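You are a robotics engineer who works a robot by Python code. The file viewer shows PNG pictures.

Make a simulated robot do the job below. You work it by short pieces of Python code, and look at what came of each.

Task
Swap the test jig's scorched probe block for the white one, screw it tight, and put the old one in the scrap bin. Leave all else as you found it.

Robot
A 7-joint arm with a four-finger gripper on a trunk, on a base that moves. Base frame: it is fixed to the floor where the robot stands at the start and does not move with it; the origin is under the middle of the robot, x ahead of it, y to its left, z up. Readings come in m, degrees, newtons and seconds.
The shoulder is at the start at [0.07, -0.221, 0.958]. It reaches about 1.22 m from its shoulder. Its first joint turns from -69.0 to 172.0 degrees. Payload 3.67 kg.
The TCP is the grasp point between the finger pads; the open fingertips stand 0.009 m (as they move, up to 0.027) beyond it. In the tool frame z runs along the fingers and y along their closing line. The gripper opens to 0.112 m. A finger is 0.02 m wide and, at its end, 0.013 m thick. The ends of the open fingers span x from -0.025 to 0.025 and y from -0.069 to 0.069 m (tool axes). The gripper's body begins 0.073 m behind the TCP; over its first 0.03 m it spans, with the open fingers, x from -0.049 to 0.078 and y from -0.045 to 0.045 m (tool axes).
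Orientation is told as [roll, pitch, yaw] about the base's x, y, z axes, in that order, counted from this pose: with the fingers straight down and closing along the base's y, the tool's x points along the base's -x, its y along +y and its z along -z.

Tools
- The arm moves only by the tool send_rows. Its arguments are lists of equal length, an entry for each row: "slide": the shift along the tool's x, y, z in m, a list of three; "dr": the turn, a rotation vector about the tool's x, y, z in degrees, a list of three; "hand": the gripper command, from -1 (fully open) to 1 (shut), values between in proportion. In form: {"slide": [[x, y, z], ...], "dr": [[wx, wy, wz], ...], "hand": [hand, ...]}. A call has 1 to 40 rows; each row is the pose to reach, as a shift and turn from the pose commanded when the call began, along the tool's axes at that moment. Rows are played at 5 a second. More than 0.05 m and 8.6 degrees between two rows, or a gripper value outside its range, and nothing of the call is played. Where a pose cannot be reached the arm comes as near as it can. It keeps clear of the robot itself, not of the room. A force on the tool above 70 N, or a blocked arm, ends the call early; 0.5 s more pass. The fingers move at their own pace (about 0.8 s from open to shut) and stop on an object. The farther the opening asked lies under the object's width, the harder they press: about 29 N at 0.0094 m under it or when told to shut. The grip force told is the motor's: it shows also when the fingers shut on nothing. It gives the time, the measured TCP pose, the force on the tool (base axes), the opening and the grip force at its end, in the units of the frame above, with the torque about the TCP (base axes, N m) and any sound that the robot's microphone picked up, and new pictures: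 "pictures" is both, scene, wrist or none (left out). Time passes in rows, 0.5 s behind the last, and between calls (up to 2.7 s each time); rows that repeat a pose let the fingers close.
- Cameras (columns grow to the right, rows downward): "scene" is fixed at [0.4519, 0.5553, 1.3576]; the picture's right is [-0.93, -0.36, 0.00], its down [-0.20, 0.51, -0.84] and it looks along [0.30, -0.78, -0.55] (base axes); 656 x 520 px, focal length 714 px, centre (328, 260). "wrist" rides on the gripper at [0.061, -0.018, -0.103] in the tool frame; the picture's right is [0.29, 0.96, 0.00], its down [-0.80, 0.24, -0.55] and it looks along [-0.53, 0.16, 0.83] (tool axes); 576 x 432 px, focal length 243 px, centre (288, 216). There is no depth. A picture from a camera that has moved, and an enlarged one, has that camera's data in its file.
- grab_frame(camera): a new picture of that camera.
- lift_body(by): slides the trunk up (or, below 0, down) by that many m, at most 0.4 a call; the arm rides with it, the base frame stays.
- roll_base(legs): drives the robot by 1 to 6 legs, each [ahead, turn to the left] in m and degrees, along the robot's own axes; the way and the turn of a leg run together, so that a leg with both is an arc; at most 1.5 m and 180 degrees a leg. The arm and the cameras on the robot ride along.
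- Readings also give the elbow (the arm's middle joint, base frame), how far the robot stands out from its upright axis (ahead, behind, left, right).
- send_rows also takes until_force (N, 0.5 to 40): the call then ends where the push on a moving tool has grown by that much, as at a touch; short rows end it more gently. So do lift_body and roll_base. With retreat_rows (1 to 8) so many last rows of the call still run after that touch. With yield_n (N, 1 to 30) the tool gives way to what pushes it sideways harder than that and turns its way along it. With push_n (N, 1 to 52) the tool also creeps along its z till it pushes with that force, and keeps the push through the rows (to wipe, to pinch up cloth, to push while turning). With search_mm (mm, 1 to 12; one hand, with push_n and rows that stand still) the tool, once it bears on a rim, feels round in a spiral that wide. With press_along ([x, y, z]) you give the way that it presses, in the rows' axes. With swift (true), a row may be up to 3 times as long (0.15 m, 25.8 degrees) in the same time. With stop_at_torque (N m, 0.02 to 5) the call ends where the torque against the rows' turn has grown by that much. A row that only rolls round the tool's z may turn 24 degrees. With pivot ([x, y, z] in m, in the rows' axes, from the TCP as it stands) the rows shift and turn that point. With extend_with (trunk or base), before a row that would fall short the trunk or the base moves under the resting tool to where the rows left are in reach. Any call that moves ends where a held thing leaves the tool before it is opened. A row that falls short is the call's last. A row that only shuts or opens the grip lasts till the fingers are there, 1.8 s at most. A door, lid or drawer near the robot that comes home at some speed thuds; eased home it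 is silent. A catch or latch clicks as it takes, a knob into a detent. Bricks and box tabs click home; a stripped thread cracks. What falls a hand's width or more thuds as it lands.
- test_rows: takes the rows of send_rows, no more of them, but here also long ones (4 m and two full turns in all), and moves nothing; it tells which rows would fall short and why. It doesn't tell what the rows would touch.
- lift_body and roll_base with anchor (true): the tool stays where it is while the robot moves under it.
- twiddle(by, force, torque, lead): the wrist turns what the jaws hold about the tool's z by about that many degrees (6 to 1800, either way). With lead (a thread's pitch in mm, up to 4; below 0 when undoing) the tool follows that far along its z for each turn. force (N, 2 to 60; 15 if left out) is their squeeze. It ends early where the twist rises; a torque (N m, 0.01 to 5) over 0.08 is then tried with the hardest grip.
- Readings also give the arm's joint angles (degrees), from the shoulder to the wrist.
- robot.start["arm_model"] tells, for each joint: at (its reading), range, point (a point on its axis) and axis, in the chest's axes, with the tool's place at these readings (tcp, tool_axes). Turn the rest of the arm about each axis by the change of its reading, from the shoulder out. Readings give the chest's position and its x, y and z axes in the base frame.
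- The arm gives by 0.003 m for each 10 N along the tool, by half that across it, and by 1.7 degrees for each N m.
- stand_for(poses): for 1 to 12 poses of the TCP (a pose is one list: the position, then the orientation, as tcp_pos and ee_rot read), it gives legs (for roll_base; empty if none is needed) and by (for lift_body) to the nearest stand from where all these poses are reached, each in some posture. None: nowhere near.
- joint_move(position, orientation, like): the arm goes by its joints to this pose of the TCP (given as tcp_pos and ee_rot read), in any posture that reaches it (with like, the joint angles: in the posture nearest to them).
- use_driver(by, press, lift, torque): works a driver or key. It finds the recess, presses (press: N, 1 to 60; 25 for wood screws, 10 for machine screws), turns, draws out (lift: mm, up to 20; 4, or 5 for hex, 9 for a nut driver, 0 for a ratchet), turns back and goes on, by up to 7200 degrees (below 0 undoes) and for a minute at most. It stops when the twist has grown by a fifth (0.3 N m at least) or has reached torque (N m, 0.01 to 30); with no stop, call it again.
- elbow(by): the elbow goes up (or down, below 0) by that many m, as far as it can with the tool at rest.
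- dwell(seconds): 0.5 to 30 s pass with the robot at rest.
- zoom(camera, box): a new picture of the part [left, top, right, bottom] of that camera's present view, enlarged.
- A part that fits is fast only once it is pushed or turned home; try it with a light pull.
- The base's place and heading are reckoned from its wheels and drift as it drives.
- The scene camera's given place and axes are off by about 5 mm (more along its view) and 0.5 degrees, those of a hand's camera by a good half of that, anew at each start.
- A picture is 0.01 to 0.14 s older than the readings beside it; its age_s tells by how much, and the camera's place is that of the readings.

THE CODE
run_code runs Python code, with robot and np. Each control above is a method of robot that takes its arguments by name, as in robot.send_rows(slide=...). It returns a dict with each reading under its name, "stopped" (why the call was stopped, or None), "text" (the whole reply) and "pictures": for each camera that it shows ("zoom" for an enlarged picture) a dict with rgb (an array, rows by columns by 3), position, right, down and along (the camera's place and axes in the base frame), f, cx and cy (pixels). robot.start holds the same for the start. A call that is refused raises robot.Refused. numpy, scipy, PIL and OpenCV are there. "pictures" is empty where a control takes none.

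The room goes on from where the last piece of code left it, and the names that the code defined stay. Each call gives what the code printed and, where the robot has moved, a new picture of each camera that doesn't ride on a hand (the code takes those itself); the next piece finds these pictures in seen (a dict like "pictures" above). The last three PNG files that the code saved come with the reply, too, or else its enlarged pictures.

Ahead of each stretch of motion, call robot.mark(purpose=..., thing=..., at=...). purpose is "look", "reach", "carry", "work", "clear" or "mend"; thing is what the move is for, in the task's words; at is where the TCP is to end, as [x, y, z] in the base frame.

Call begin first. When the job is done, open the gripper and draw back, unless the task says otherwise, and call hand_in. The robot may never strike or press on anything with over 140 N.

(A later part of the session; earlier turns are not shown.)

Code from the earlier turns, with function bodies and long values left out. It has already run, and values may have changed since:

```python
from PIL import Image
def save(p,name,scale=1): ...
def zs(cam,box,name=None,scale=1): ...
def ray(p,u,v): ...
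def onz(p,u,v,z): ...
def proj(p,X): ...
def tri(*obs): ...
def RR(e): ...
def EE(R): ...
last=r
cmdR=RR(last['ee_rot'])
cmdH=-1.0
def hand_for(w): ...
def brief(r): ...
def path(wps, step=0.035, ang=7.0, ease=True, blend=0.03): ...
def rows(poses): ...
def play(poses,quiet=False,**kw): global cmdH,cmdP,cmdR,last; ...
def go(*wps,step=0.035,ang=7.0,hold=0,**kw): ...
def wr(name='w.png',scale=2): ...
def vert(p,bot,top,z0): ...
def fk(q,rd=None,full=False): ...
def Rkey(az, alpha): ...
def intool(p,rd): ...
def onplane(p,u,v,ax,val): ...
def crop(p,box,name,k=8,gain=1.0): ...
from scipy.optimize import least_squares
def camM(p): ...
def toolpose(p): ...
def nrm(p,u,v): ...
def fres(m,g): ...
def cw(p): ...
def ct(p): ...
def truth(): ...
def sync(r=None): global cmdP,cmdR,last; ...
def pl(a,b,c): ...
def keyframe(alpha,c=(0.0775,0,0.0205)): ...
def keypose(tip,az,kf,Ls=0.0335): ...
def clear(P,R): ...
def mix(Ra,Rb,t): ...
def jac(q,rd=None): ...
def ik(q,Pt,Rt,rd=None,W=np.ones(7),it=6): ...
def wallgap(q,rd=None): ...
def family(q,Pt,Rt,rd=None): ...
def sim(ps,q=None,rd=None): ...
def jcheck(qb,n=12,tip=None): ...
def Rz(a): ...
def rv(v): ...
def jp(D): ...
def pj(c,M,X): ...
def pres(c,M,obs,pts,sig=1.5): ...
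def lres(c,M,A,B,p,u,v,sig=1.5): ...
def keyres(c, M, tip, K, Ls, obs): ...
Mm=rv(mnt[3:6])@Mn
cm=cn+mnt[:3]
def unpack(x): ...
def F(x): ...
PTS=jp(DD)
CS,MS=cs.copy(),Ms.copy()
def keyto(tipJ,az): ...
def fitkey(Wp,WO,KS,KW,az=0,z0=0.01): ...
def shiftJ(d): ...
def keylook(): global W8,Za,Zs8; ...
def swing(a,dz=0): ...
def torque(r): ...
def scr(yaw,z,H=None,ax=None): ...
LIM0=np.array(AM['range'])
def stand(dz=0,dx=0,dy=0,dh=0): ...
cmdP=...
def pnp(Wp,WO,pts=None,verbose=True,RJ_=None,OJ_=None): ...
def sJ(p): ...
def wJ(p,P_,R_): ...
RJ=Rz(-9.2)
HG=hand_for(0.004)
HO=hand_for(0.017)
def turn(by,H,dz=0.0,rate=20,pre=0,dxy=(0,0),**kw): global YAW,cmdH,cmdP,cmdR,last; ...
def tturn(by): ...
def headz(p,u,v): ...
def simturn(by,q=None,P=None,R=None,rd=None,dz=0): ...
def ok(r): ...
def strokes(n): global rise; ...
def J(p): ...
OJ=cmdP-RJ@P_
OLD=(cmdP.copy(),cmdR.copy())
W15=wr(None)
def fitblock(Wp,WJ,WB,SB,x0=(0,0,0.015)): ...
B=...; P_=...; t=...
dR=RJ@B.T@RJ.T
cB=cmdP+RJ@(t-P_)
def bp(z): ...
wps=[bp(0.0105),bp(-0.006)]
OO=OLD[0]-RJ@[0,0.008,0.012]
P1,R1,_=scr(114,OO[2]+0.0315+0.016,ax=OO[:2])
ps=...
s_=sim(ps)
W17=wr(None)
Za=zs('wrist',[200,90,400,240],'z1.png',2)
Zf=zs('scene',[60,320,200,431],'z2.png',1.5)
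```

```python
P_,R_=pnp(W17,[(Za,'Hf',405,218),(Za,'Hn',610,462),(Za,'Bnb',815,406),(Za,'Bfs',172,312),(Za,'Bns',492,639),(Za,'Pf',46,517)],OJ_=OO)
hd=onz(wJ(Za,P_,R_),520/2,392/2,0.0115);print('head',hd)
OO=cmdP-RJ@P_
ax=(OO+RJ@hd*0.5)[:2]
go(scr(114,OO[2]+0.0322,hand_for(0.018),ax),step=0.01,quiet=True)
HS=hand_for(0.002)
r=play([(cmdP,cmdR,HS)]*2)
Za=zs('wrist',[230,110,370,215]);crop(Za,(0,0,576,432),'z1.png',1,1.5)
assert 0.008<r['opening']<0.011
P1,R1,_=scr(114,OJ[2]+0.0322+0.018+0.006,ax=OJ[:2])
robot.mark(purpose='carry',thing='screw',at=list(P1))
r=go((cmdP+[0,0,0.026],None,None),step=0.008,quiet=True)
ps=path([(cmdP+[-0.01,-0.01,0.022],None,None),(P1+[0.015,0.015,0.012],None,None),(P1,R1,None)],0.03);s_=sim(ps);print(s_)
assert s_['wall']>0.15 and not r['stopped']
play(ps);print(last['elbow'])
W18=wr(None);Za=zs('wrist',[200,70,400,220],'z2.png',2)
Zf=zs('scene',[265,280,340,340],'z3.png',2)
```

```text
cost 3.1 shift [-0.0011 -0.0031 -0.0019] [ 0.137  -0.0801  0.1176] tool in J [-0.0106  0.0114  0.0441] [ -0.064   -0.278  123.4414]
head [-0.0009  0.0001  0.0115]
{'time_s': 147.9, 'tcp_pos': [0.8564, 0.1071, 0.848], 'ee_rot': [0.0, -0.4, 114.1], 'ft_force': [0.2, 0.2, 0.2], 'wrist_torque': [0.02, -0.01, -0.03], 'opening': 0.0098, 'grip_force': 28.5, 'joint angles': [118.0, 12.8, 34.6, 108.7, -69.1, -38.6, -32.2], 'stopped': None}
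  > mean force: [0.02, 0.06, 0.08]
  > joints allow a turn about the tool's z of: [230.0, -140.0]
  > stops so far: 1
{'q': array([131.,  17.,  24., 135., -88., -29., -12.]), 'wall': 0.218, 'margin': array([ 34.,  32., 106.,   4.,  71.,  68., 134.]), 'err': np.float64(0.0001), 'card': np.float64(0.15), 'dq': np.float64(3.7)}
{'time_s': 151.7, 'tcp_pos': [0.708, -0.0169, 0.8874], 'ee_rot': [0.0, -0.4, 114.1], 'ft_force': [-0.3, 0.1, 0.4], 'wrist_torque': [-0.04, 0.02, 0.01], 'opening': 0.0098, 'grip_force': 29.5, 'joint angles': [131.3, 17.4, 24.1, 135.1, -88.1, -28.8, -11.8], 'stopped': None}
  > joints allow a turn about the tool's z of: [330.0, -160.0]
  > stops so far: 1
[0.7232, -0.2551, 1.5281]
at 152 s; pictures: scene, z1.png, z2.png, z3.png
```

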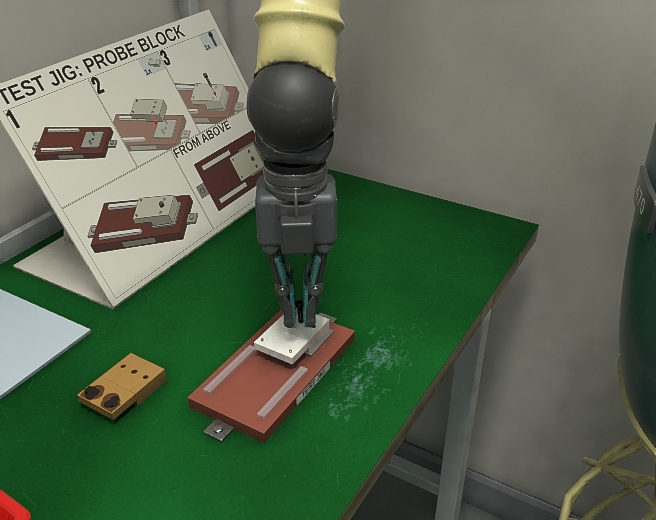

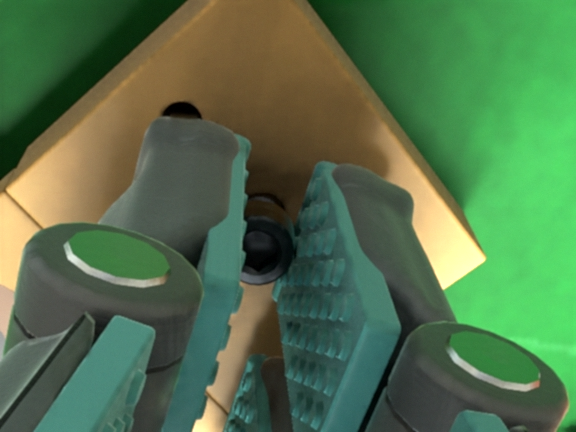

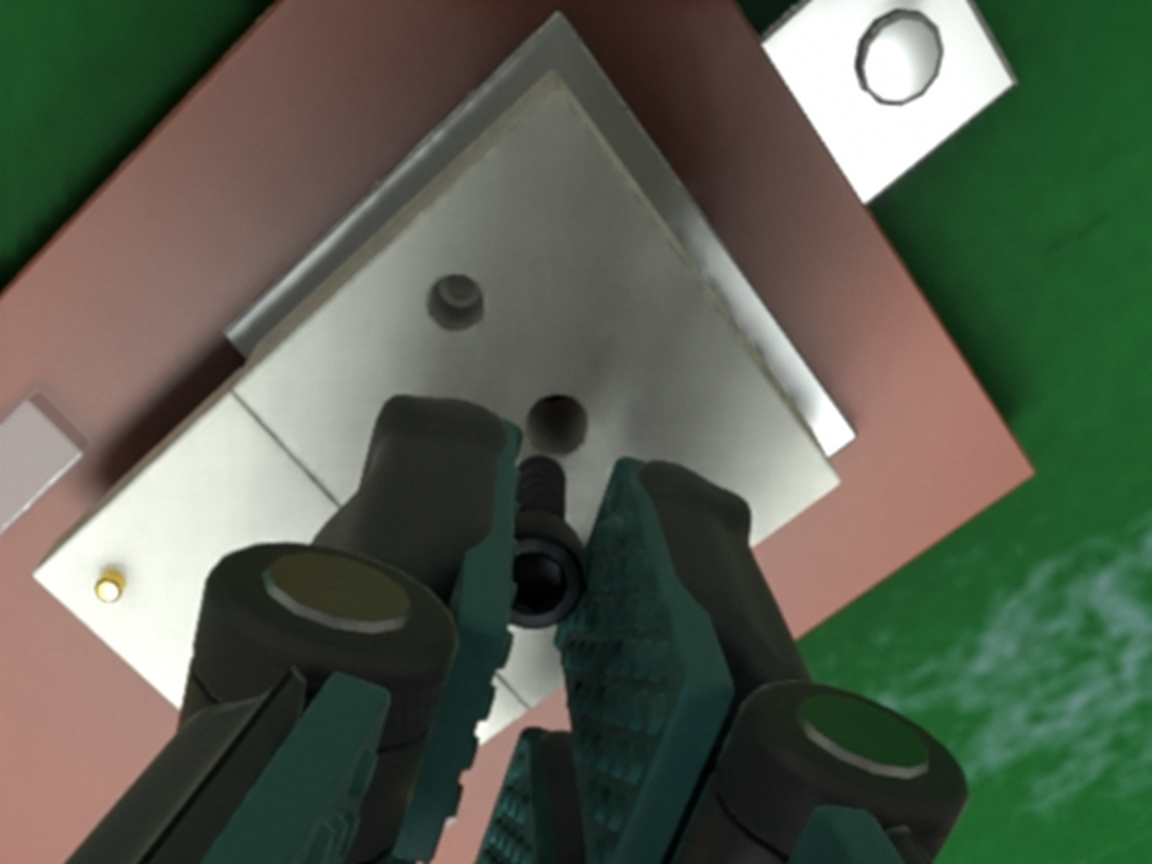

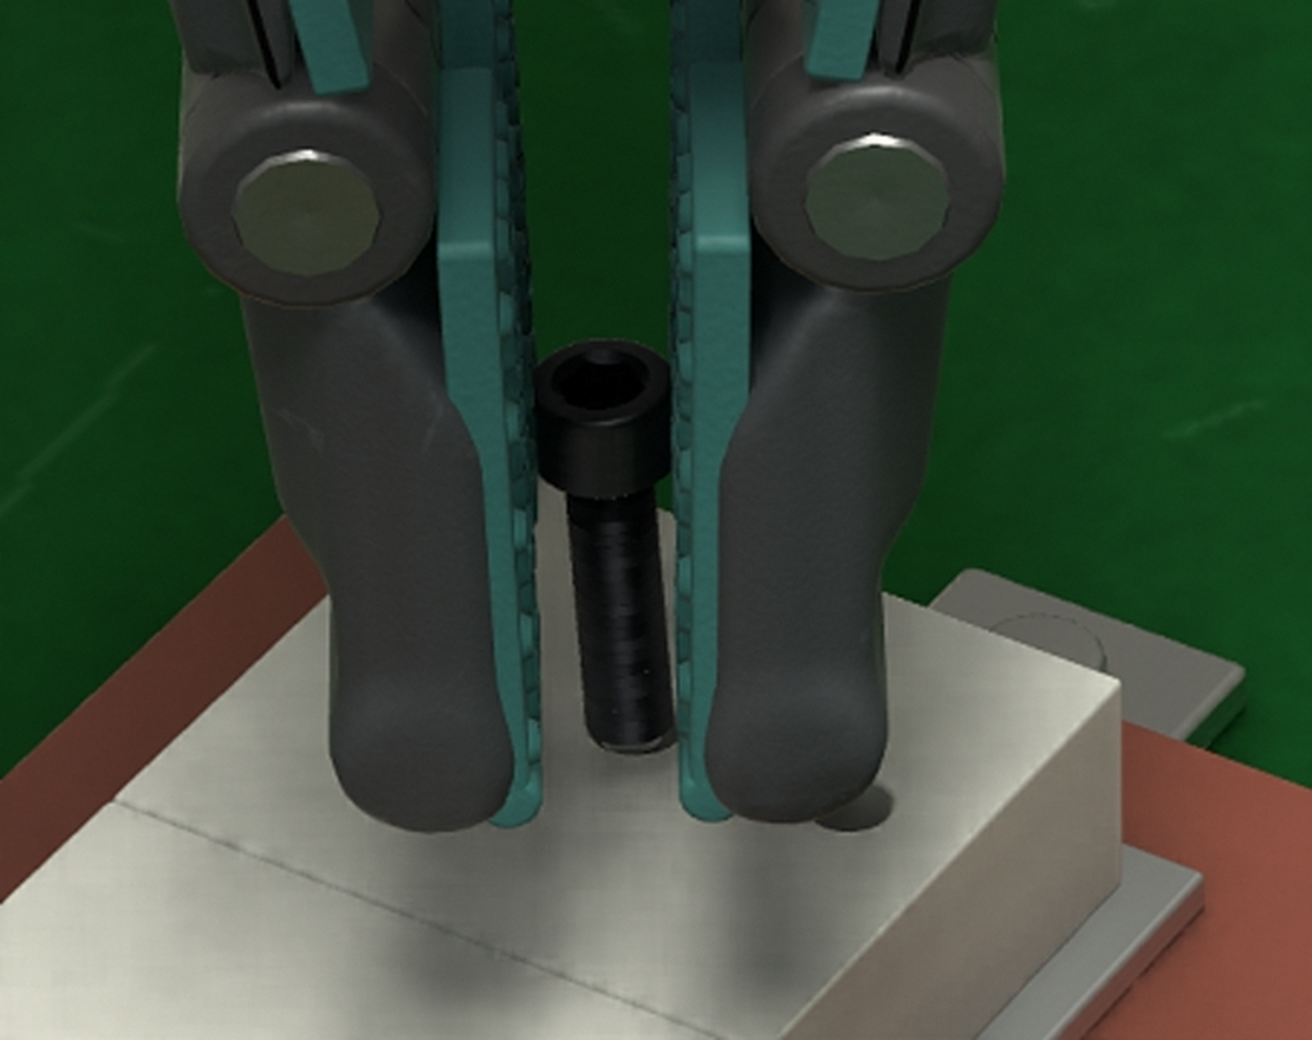

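```python
P_,R_=pnp(W18,[(Za,'Hf',456,301),(Za,'Hm',557,424),(Za,'Bnb',842,481),(Za,'Bfs',230,389),(Za,'Bns',531,710),(Za,'Bff',31,574),(Za,'Jnb',1037,473)])
hd,e=tri((sJ(Zf),602/2,381/2),(wJ(Za,P_,R_),534/2,582/2));print(hd,e,R_.T@(hd-P_))
tp,e=tri((sJ(Zf),630/2,720/2),(wJ(Za,P_,R_),540/2,481/2));print(tp,e,R_.T@(tp-P_))
a=(hd-tp);print(np.linalg.norm(a),np.degrees(a[:2]/a[2]))
Zz=zs('wrist',[265,130,325,185]);crop(Zz,(0,0,576,432),'z1.png',2,1.8)
```

```text
cost 0.4 shift [-0.0002  0.0021 -0.0003] [ 0.0251 -0.1073  0.0741] tool in J [-0.0085  0.0158  0.0534] [ -0.1579  -0.2556 123.41  ]
[-0.0014  0.0053  0.0332] [0.00013611483748459063, 0.00013611483748456567] [ 0.0127 -0.0001  0.0202]
[-0.0024  0.0047  0.0045] [0.00015388811371752504, 0.00015388811371752582] [0.0128 0.0012 0.0488]
0.028643833725881793 [2.0562 1.1632]
at 152 s; pictures: z1.png
```

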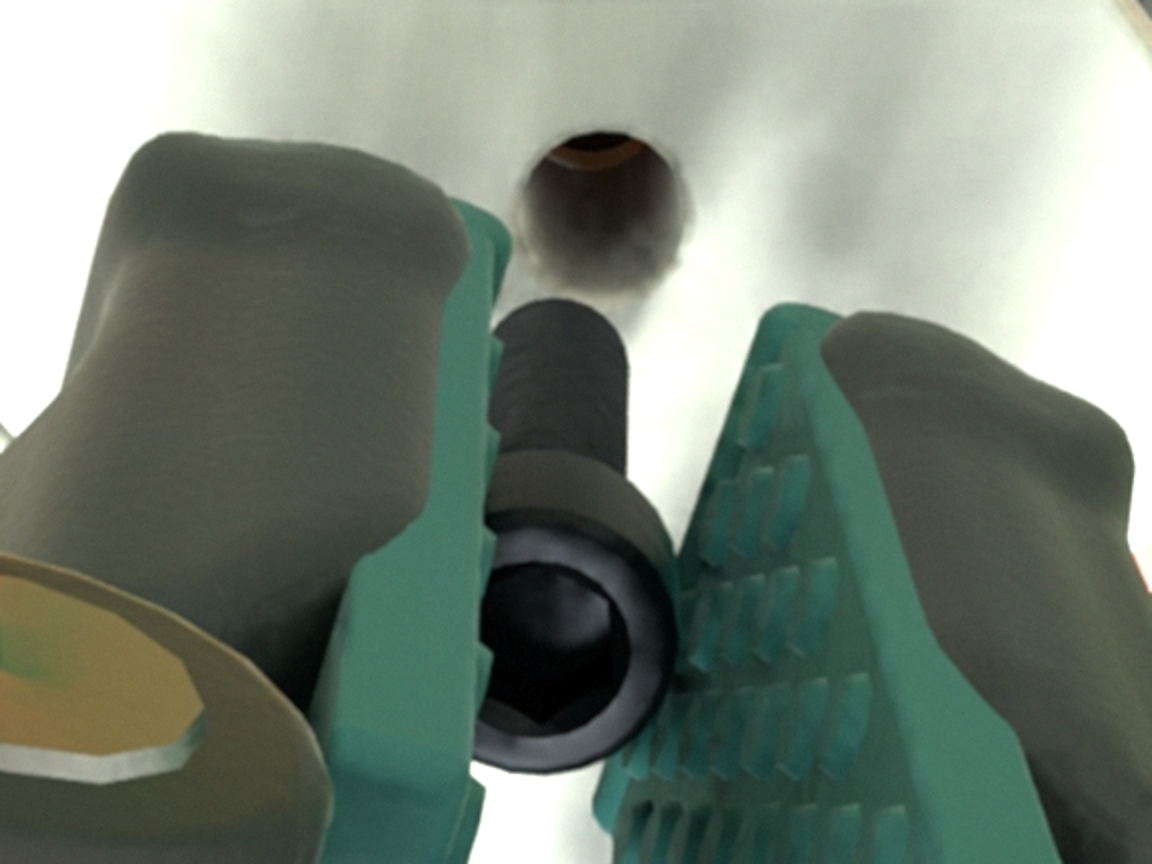

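```python
hdT=R_.T@(hd-P_);tpT=R_.T@(tp-P_)
a=a/np.linalg.norm(a);dR=RJ@rv(np.cross(a,[0,0,1]))@RJ.T
tW=cmdP+cmdR@tpT;Rn=dR@cmdR
Pn=tW+RJ@(np.array([0,0,0.0022])-tp)-Rn@tpT
go((Pn,Rn,None),step=0.004,ang=1.5,quiet=True)
W18=wr(None);Za=zs('wrist',[200,70,400,220],'z1.png',2)
Zz=zs('wrist',[265,130,325,185]);crop(Zz,(0,0,576,432),'z2.png',2,1.5)
Zf=zs('scene',[280,295,322,328]);crop(Zf,(0,0,656,520),'z3.png',2,1.6)
```

```text
at 153 s; pictures: scene, z1.png, z2.png, z3.png
```

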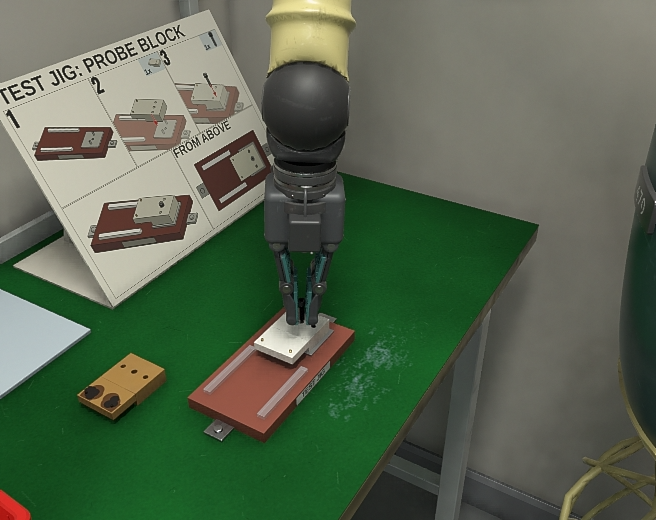

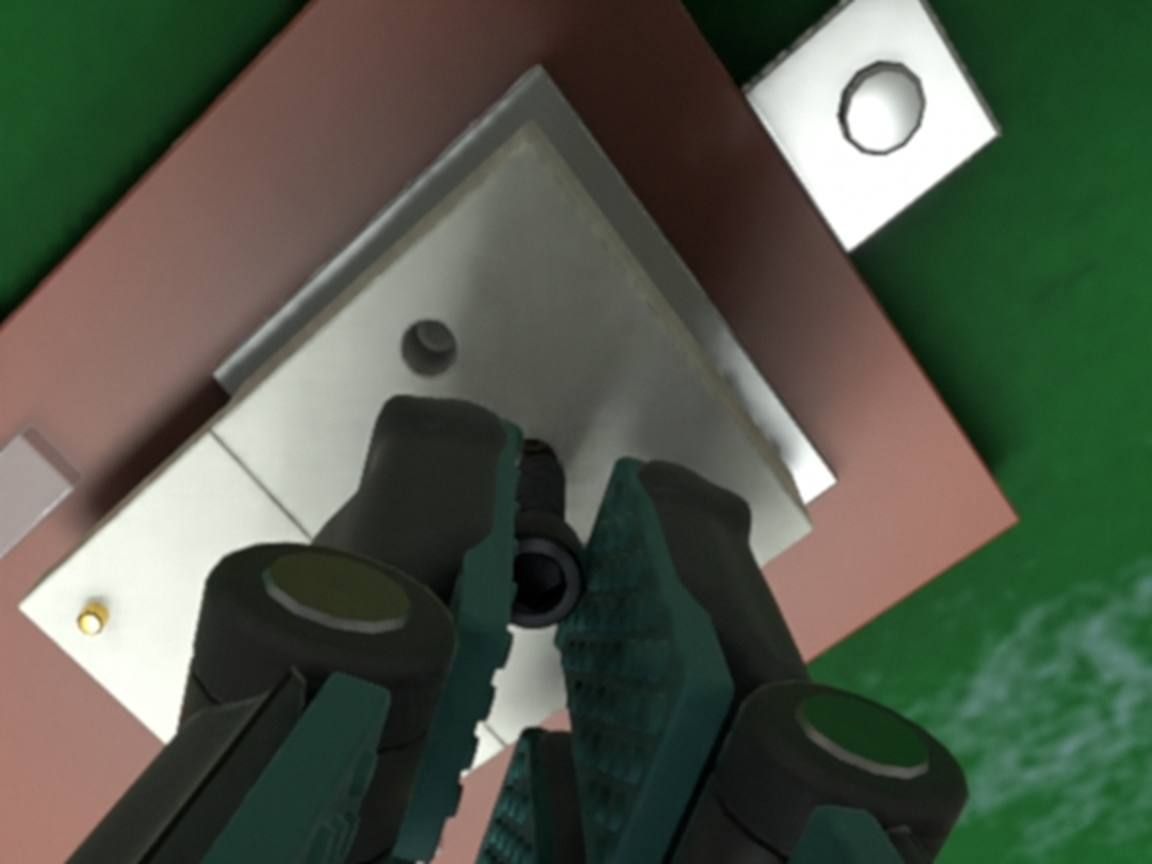

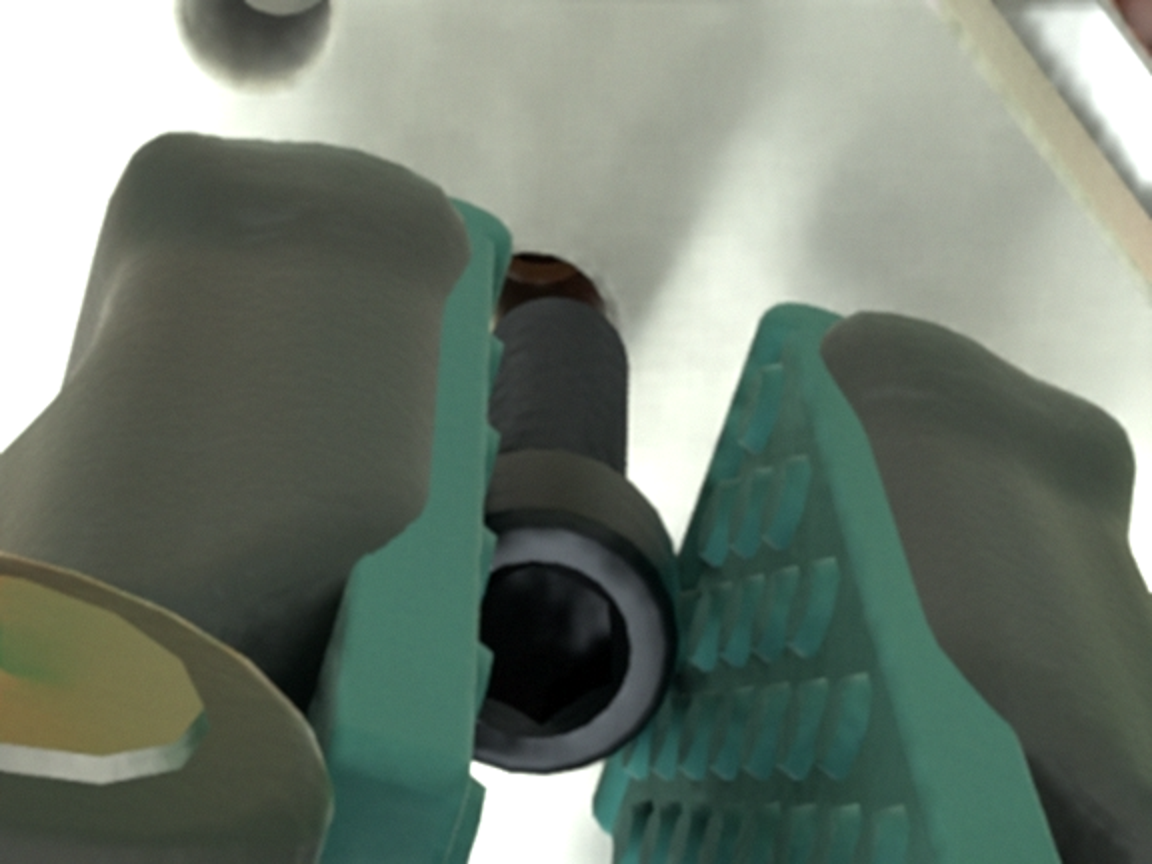

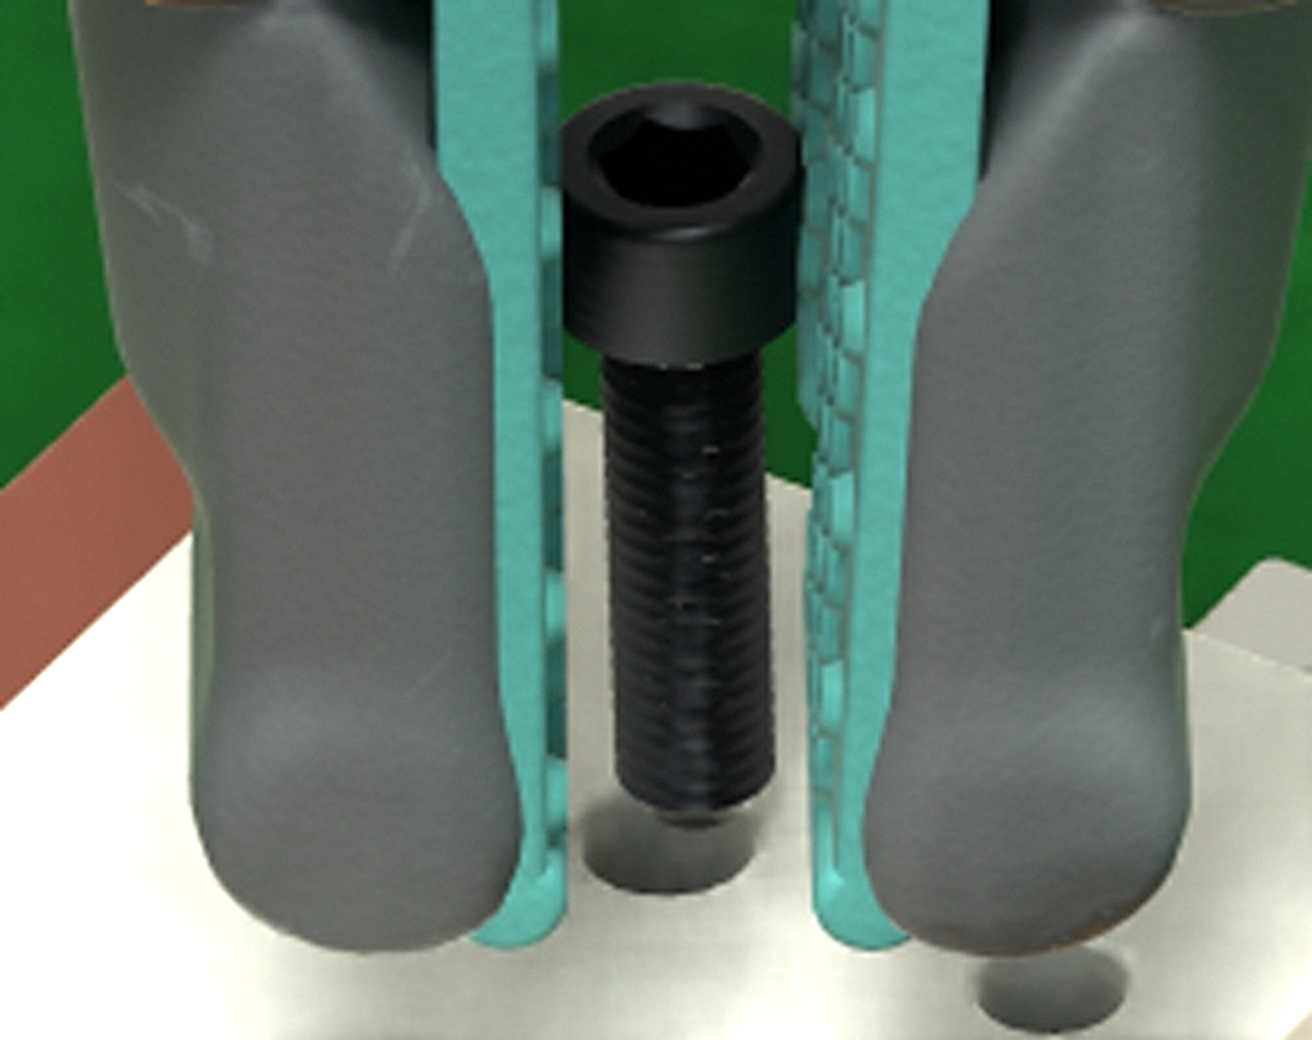

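```python
P_,R_=pnp(W18,[(Za,'Hf',429.5,347),(Za,'Bnb',814,527),(Za,'Bfs',210,429),(Za,'Bns',506,747),(Za,'Bff',17,607),(Za,'Jnb',1021,520)])
tp=P_+R_@tpT;hd=P_+R_@hdT;print(tp,hd)
tp2,e=tri((sJ(Zf),695/2,764/2),(wJ(Za,P_,R_),540/2,481/2));hm=onz(sJ(Zf),668/2,841/2,0);print(tp2,hm)
off=(tp+tp2-hm)/2;print(off)
P0=cmdP-RJ@np.array([off[0],off[1],0])
robot.mark(purpose='work',thing='screw into the white probe block',at=list(P0-[0,0,0.021]))
ps=[(P0-[0,0,z],cmdR,cmdH) for z in [0.0003,0.001,0.002,0.0035,0.005,0.008,0.011,0.014,0.017,0.019,0.0205,0.022,0.0235,0.025]]
r=play(ps,until_force=4)
W18=wr(None);Za=zs('wrist',[200,70,400,220],'z1.png',2)
Zf=zs('scene',[280,300,322,333]);crop(Zf,(0,0,656,520),'z3.png',2,1.6)
```

```text
cost 1.1 shift [-0.0014  0.0024 -0.0005] [ 0.0246 -0.207   0.0798] tool in J [-0.0086  0.0094  0.0525] [ -2.5048  -0.164  123.4287]
[-0.0009 -0.0006  0.0036] [-0.0009 -0.0007  0.0322]
[-0.0008 -0.0006  0.0036] [0.0002 0.0002 0.    ]
[-0.001  -0.0007  0.0036]
{'time_s': 156.0, 'tcp_pos': [0.7075, -0.0239, 0.8667], 'ee_rot': [-2.3, -0.5, 114.2], 'ft_force': [-0.5, 1.7, 0.5], 'wrist_torque': [-0.02, 0.0, 0.02], 'opening': 0.0098, 'grip_force': 29.4, 'joint angles': [129.1, 17.0, 22.5, 135.7, -99.8, -27.4, -1.9], 'stopped': "stopped in row 13: the force on the tool changed by as much as was asked; the commanded pose now lies on the row's line, as far along as the tool got"}
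  > joints allow a turn about the tool's z of: [180.0, -240.0]
  > stops so far: 1
  > stopped in row 13: the force on the tool changed by as much as was asked; the commanded pose now lies on the row's line, as far along as the tool got
at 156 s; pictures: scene, z1.png, z3.png
```

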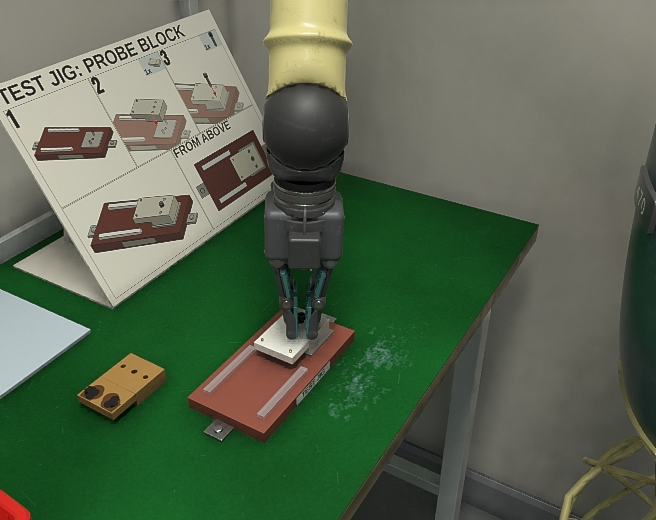

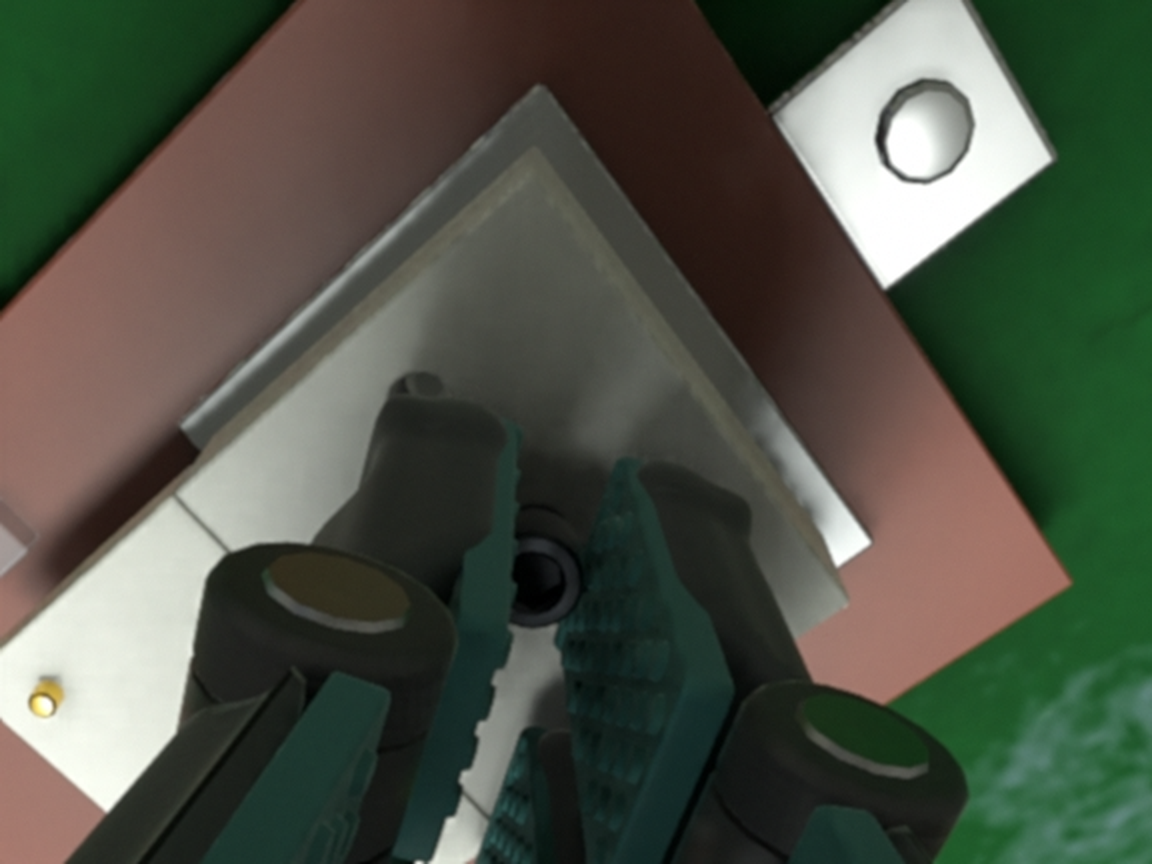

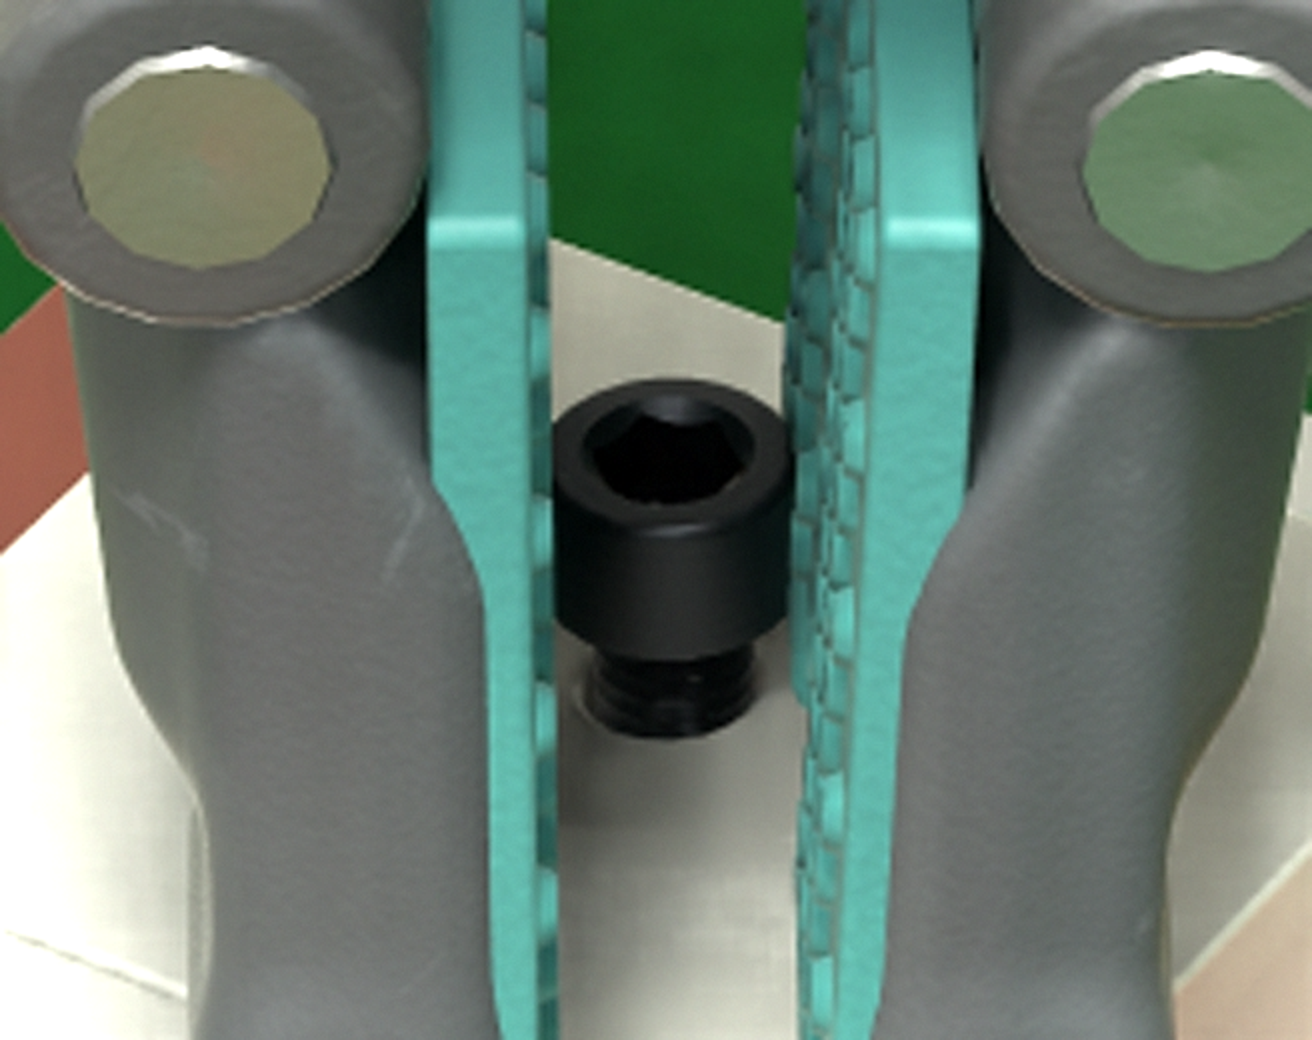

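```python
print(headz(Zf,668/2,455/2))
hW=cmdP+cmdR@hdT
SAX=hW[:2].copy();zB=hW[2]-0.0112;print(SAX,zB,OJ)
PV=np.array([0.0135,0,0])
P1,R1,_=scr(114,zB+0.0318)
LIM=LIM0.copy()
q=sim([(P1,R1,0)])['q'];print(q)
for seq in ([157,-300,300,-300],[-143,300,-300]):
    q1=q;P,R=P1,R1
    for by in seq:
        s_,(P,R,_)=simturn(by,q1,P,R);q1=s_['q'];print(by,s_['q'],s_['wall'],s_['err'])
```

```text
[0.     0.     0.0109]
[ 0.7145 -0.0342] 0.8343541382784977 [ 0.715  -0.0319  0.8336]
[129.  16.  22. 134. -92. -27.  -8.]
157 [ 133.    7.   13.  135.  -90.  -14. -167.] 0.24 0.0002
-300 [130.  18.  21. 133. -90. -27. 130.] 0.214 0.0002
300 [ 133.    7.   13.  135.  -90.  -14. -167.] 0.218 0.0001
-300 [130.  18.  21. 133. -90. -27. 130.] 0.214 0.0002
-143 [129.  19.  21. 133. -91. -28. 130.] 0.209 0.0001
300 [ 133.    7.   13.  135.  -90.  -14. -167.] 0.212 0.0001
-300 [130.  18.  21. 133. -90. -27. 130.] 0.214 0.0002
at 156 s; pictures: none, as the robot has not moved
```

```python
robot.mark(purpose='work',thing='screw of the white probe block',at=list(scr(-35,zB+0.03)[0]))
play([(cmdP,cmdR,HO),(P1,R1,HO)],quiet=True);YAW=114
r=turn(146,HO,0,rate=24,swift=True)
ims=[]
def snap():
    Zs=zs('scene',[280,300,322,333]);ims.append(np.asarray(Zs['rgb'])[80:420,200:460])
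    Image.fromarray(np.clip(np.hstack(ims[-5:])*1.6,0,255).astype(np.uint8)).save('z1.png')
snap()
Za=zs('wrist',[230,110,370,215]);crop(Za,(0,0,576,432),'z2.png',1,1.5)
if ok(r): r=turn(-295,HG,-0.002,rate=18,pre=1,swift=True)
Za=zs('wrist',[230,110,370,215]);crop(Za,(0,0,576,432),'z3.png',1,1.5)
if ok(r): r=turn(295,HO,0.0012,rate=24,pre=1,swift=True)
snap()
```

```text
159.1 yaw 260 [0.0, -0.2, -99.9] F [-0.3, -0.1, -0.6] M [-0.01, -0.04, 0.02] 0.0168 [133.5, 5.8, 12.5, 135.0, -91.6, -13.1, -153.5] elb [0.7073, -0.1618, 1.553] ["joints allow a turn about the tool's z of: [330.0, -90.0]"]
163.5 yaw -35 [-0.1, 0.3, -35.1] F [-2.1, 0.9, 0.7] M [0.02, 0.06, 0.01] 0.0101 [129.0, 19.4, 21.3, 133.2, -90.8, -28.5, 135.8] elb [0.736, -0.272, 1.5091] ["joints allow a turn about the tool's z of: [30.0, -300.0]"]
167.2 yaw 260 [0.3, -0.2, -99.9] F [0.7, 0.3, -0.5] M [0.02, 0.06, -0.01] 0.0167 [133.9, 4.3, 11.9, 135.2, -92.4, -11.9, -152.1] elb [0.7001, -0.1481, 1.5598] ["joints allow a turn about the tool's z of: [330.0, -90.0]"]
at 167 s; pictures: scene, z2.png, z3.png, z1.png
```

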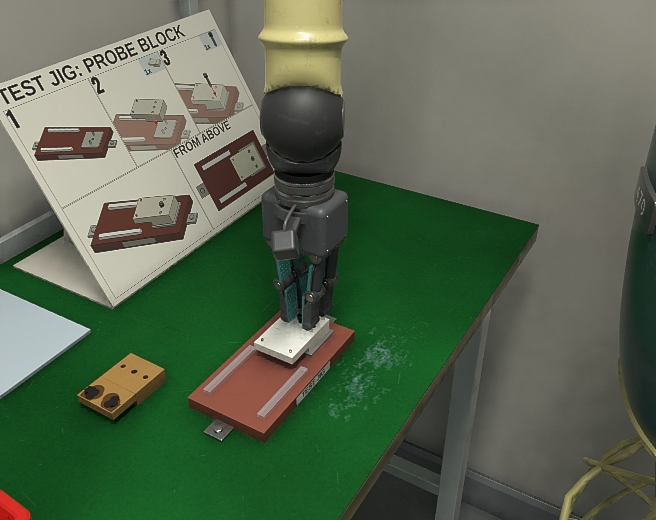

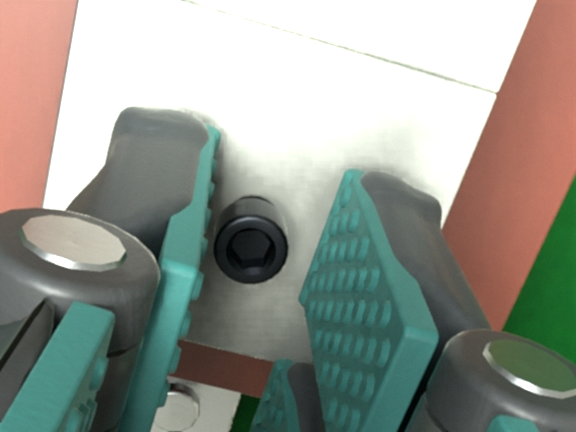

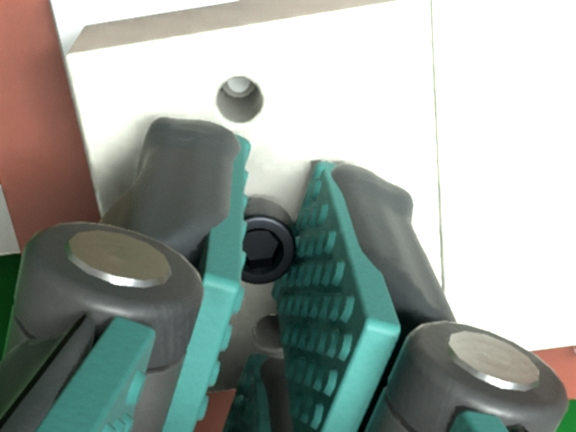

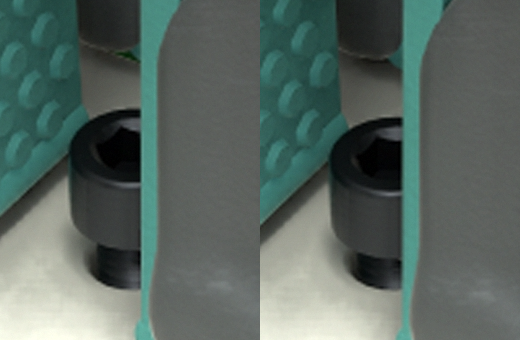

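```python
def ok(r): return (not r['stopped']) and r['elbow'][1]>-0.33 and np.linalg.norm(r['ft_force'])<15
for k in range(4):
    r=turn(-295,HG,-0.0008,rate=20,pre=1,swift=True,dxy=(-0.0008,0) if k==0 else (0,0))
    if not ok(r): break
    r=turn(295,HO,0.0007,rate=24,pre=1,swift=True);snap()
    if not ok(r): break
Za=zs('wrist',[230,110,370,215]);crop(Za,(0,0,576,432),'z2.png',1,1.2)
Zs=zs('scene',[280,300,322,333]);crop(Zs,(0,0,656,520),'z3.png',2,1.6)
```

```text
171.7 yaw -35 [0.1, -0.3, -34.8] F [-1.0, -1.6, -2.8] M [-0.06, -0.04, 0.03] 0.01 [128.8, 19.6, 21.7, 133.5, -92.6, -29.1, 137.1] elb [0.7372, -0.2751, 1.5064] ["joints allow a turn about the tool's z of: [30.0, -300.0]"]
175.5 yaw 260 [0.0, 0.1, -100.0] F [0.6, 0.6, 0.2] M [-0.02, 0.03, 0.01] 0.0169 [134.0, 5.2, 12.2, 135.3, -90.7, -12.3, -154.0] elb [0.705, -0.1557, 1.5568] ["joints allow a turn about the tool's z of: [330.0, -90.0]"]
179.5 yaw -35 [-0.1, -0.5, -35.0] F [-0.5, -2.5, 1.6] M [-0.05, 0.0, 0.01] 0.0089 [129.7, 17.9, 20.6, 133.5, -91.6, -27.4, 137.2] elb [0.7313, -0.2611, 1.5166] ["joints allow a turn about the tool's z of: [30.0, -300.0]"]
183.2 yaw 260 [0.1, -0.1, -99.7] F [0.6, 0.1, 0.2] M [0.0, 0.05, 0.0] 0.0171 [134.2, 3.4, 11.4, 135.4, -92.1, -10.6, -152.2] elb [0.7, -0.1409, 1.5583] ["joints allow a turn about the tool's z of: [330.0, -90.0]"]
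187.5 yaw -35 [0.2, 0.0, -34.9] F [-1.2, 1.2, 0.2] M [0.03, 0.0, 0.0] 0.0089 [129.7, 18.3, 20.6, 133.5, -91.2, -27.3, 136.4] elb [0.7299, -0.2627, 1.5156] ["joints allow a turn about the tool's z of: [30.0, -300.0]"]
191.2 yaw 260 [0.1, 0.1, -100.0] F [0.0, -0.3, 0.6] M [0.0, 0.01, -0.01] 0.0172 [134.1, 4.0, 11.5, 135.2, -92.2, -11.0, -152.3] elb [0.7037, -0.1429, 1.5602] ["joints allow a turn about the tool's z of: [330.0, -90.0]"]
195.4 yaw -35 [-0.1, -0.1, -35.3] F [-0.7, -1.7, 0.4] M [-0.01, 0.02, 0.01] 0.0087 [129.6, 17.9, 20.4, 133.4, -91.2, -27.1, 137.1] elb [0.7328, -0.2606, 1.5166] ["joints allow a turn about the tool's z of: [190.0, -300.0]"]
199.5 yaw 260 [0.2, -0.1, -100.1] F [0.7, -0.1, -1.0] M [-0.04, 0.04, -0.02] 0.017 [134.1, 4.4, 11.9, 135.3, -91.9, -11.7, -152.3] elb [0.7036, -0.1466, 1.5572] ["joints allow a turn about the tool's z of: [330.0, -90.0]"]
at 200 s; pictures: scene, z1.png, z2.png, z3.png
```

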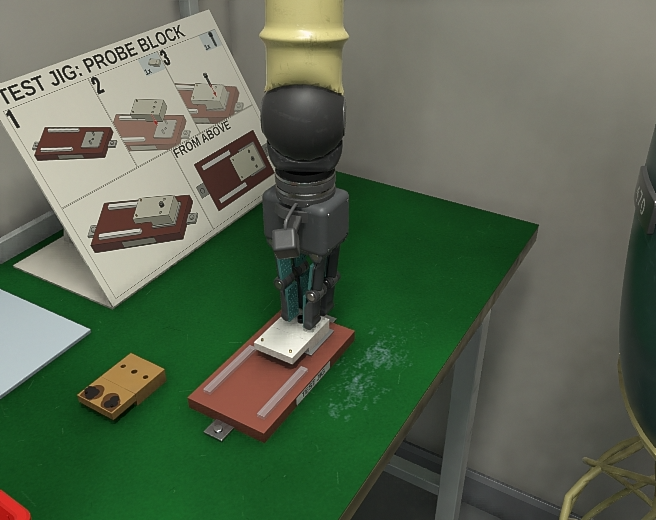

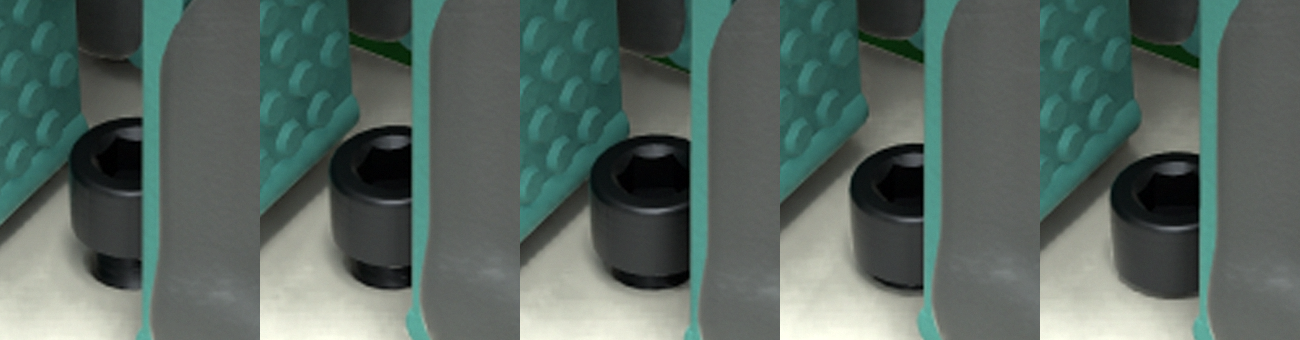

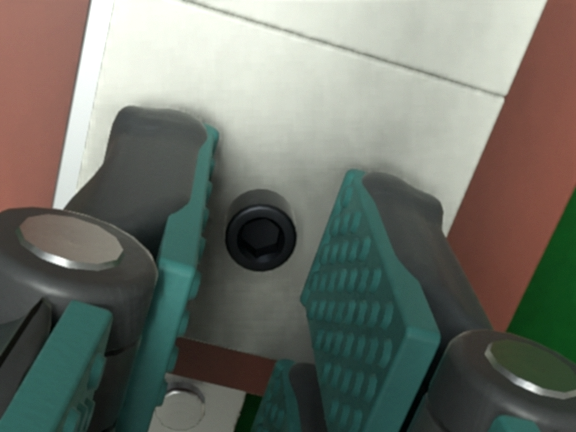

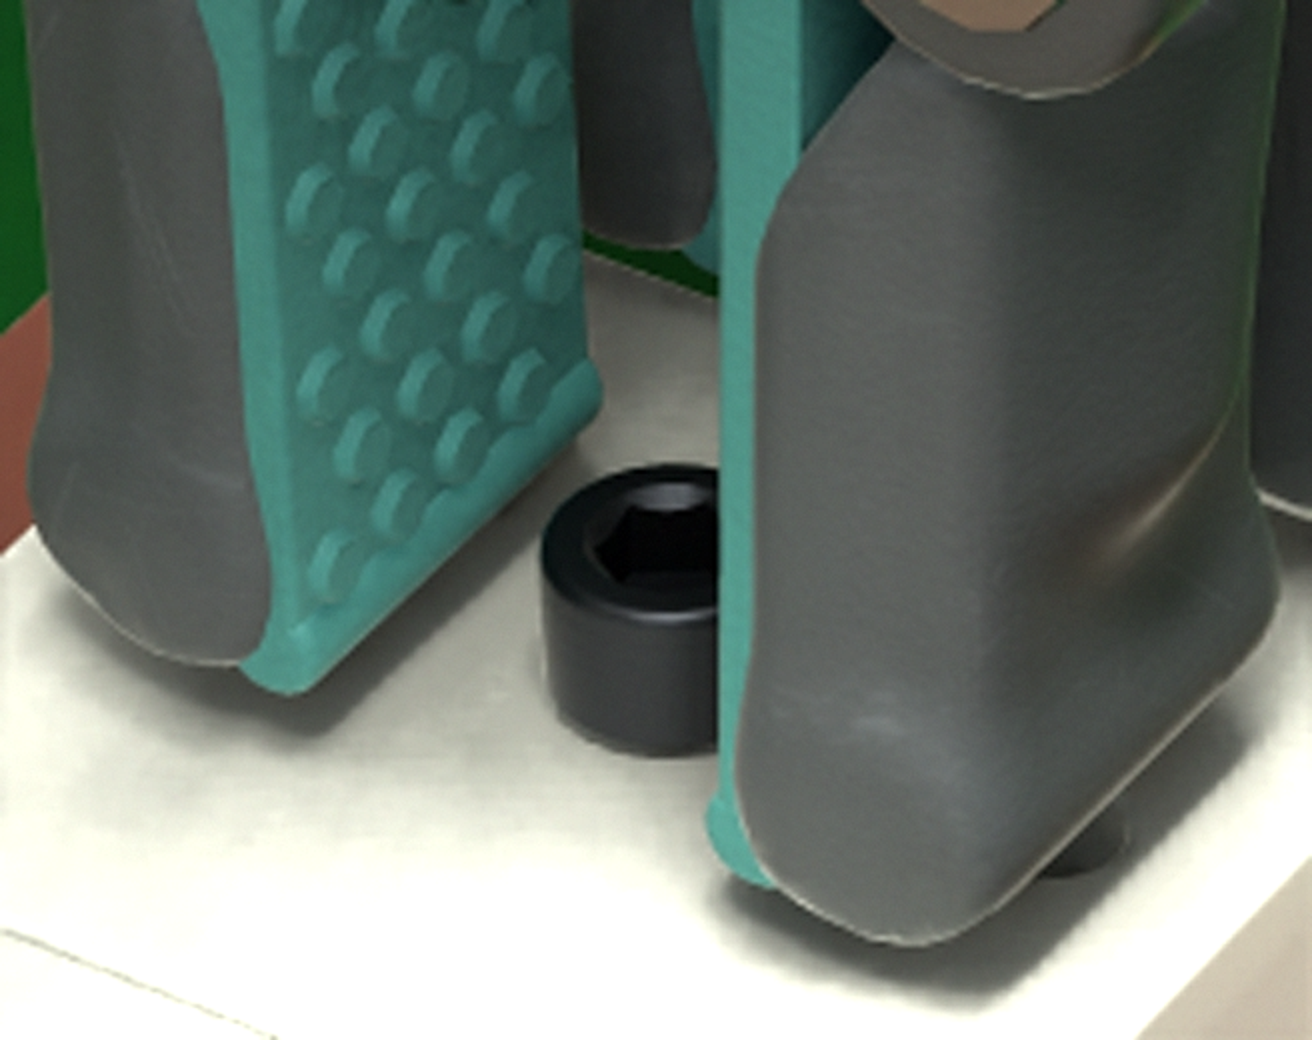

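```python
print(headz(Zs,670/2,547/2))
play([(cmdP-[0,0,0.0008],cmdR,1.0)],quiet=True)
r=turn(-295,1.0,-0.0005,rate=8.4,stop_at_torque=0.12)
Za=zs('wrist',[230,110,370,215]);crop(Za,(0,0,576,432),'z2.png',2,1.2)
Zs=zs('scene',[280,300,322,333]);crop(Zs,(0,0,656,520),'z3.png',2,1.6)
```

```text
[0.     0.     0.0065]
208.3 yaw -35 [0.0, -0.2, -35.3] F [-1.2, -2.2, 4.1] M [-0.01, -0.01, 0.04] 0.0088 [127.5, 22.5, 23.7, 133.4, -93.0, -32.3, 136.9] elb [0.7385, -0.2982, 1.4941] ["joints allow a turn about the tool's z of: [30.0, -310.0]"]
at 208 s; pictures: scene, z2.png, z3.png
```

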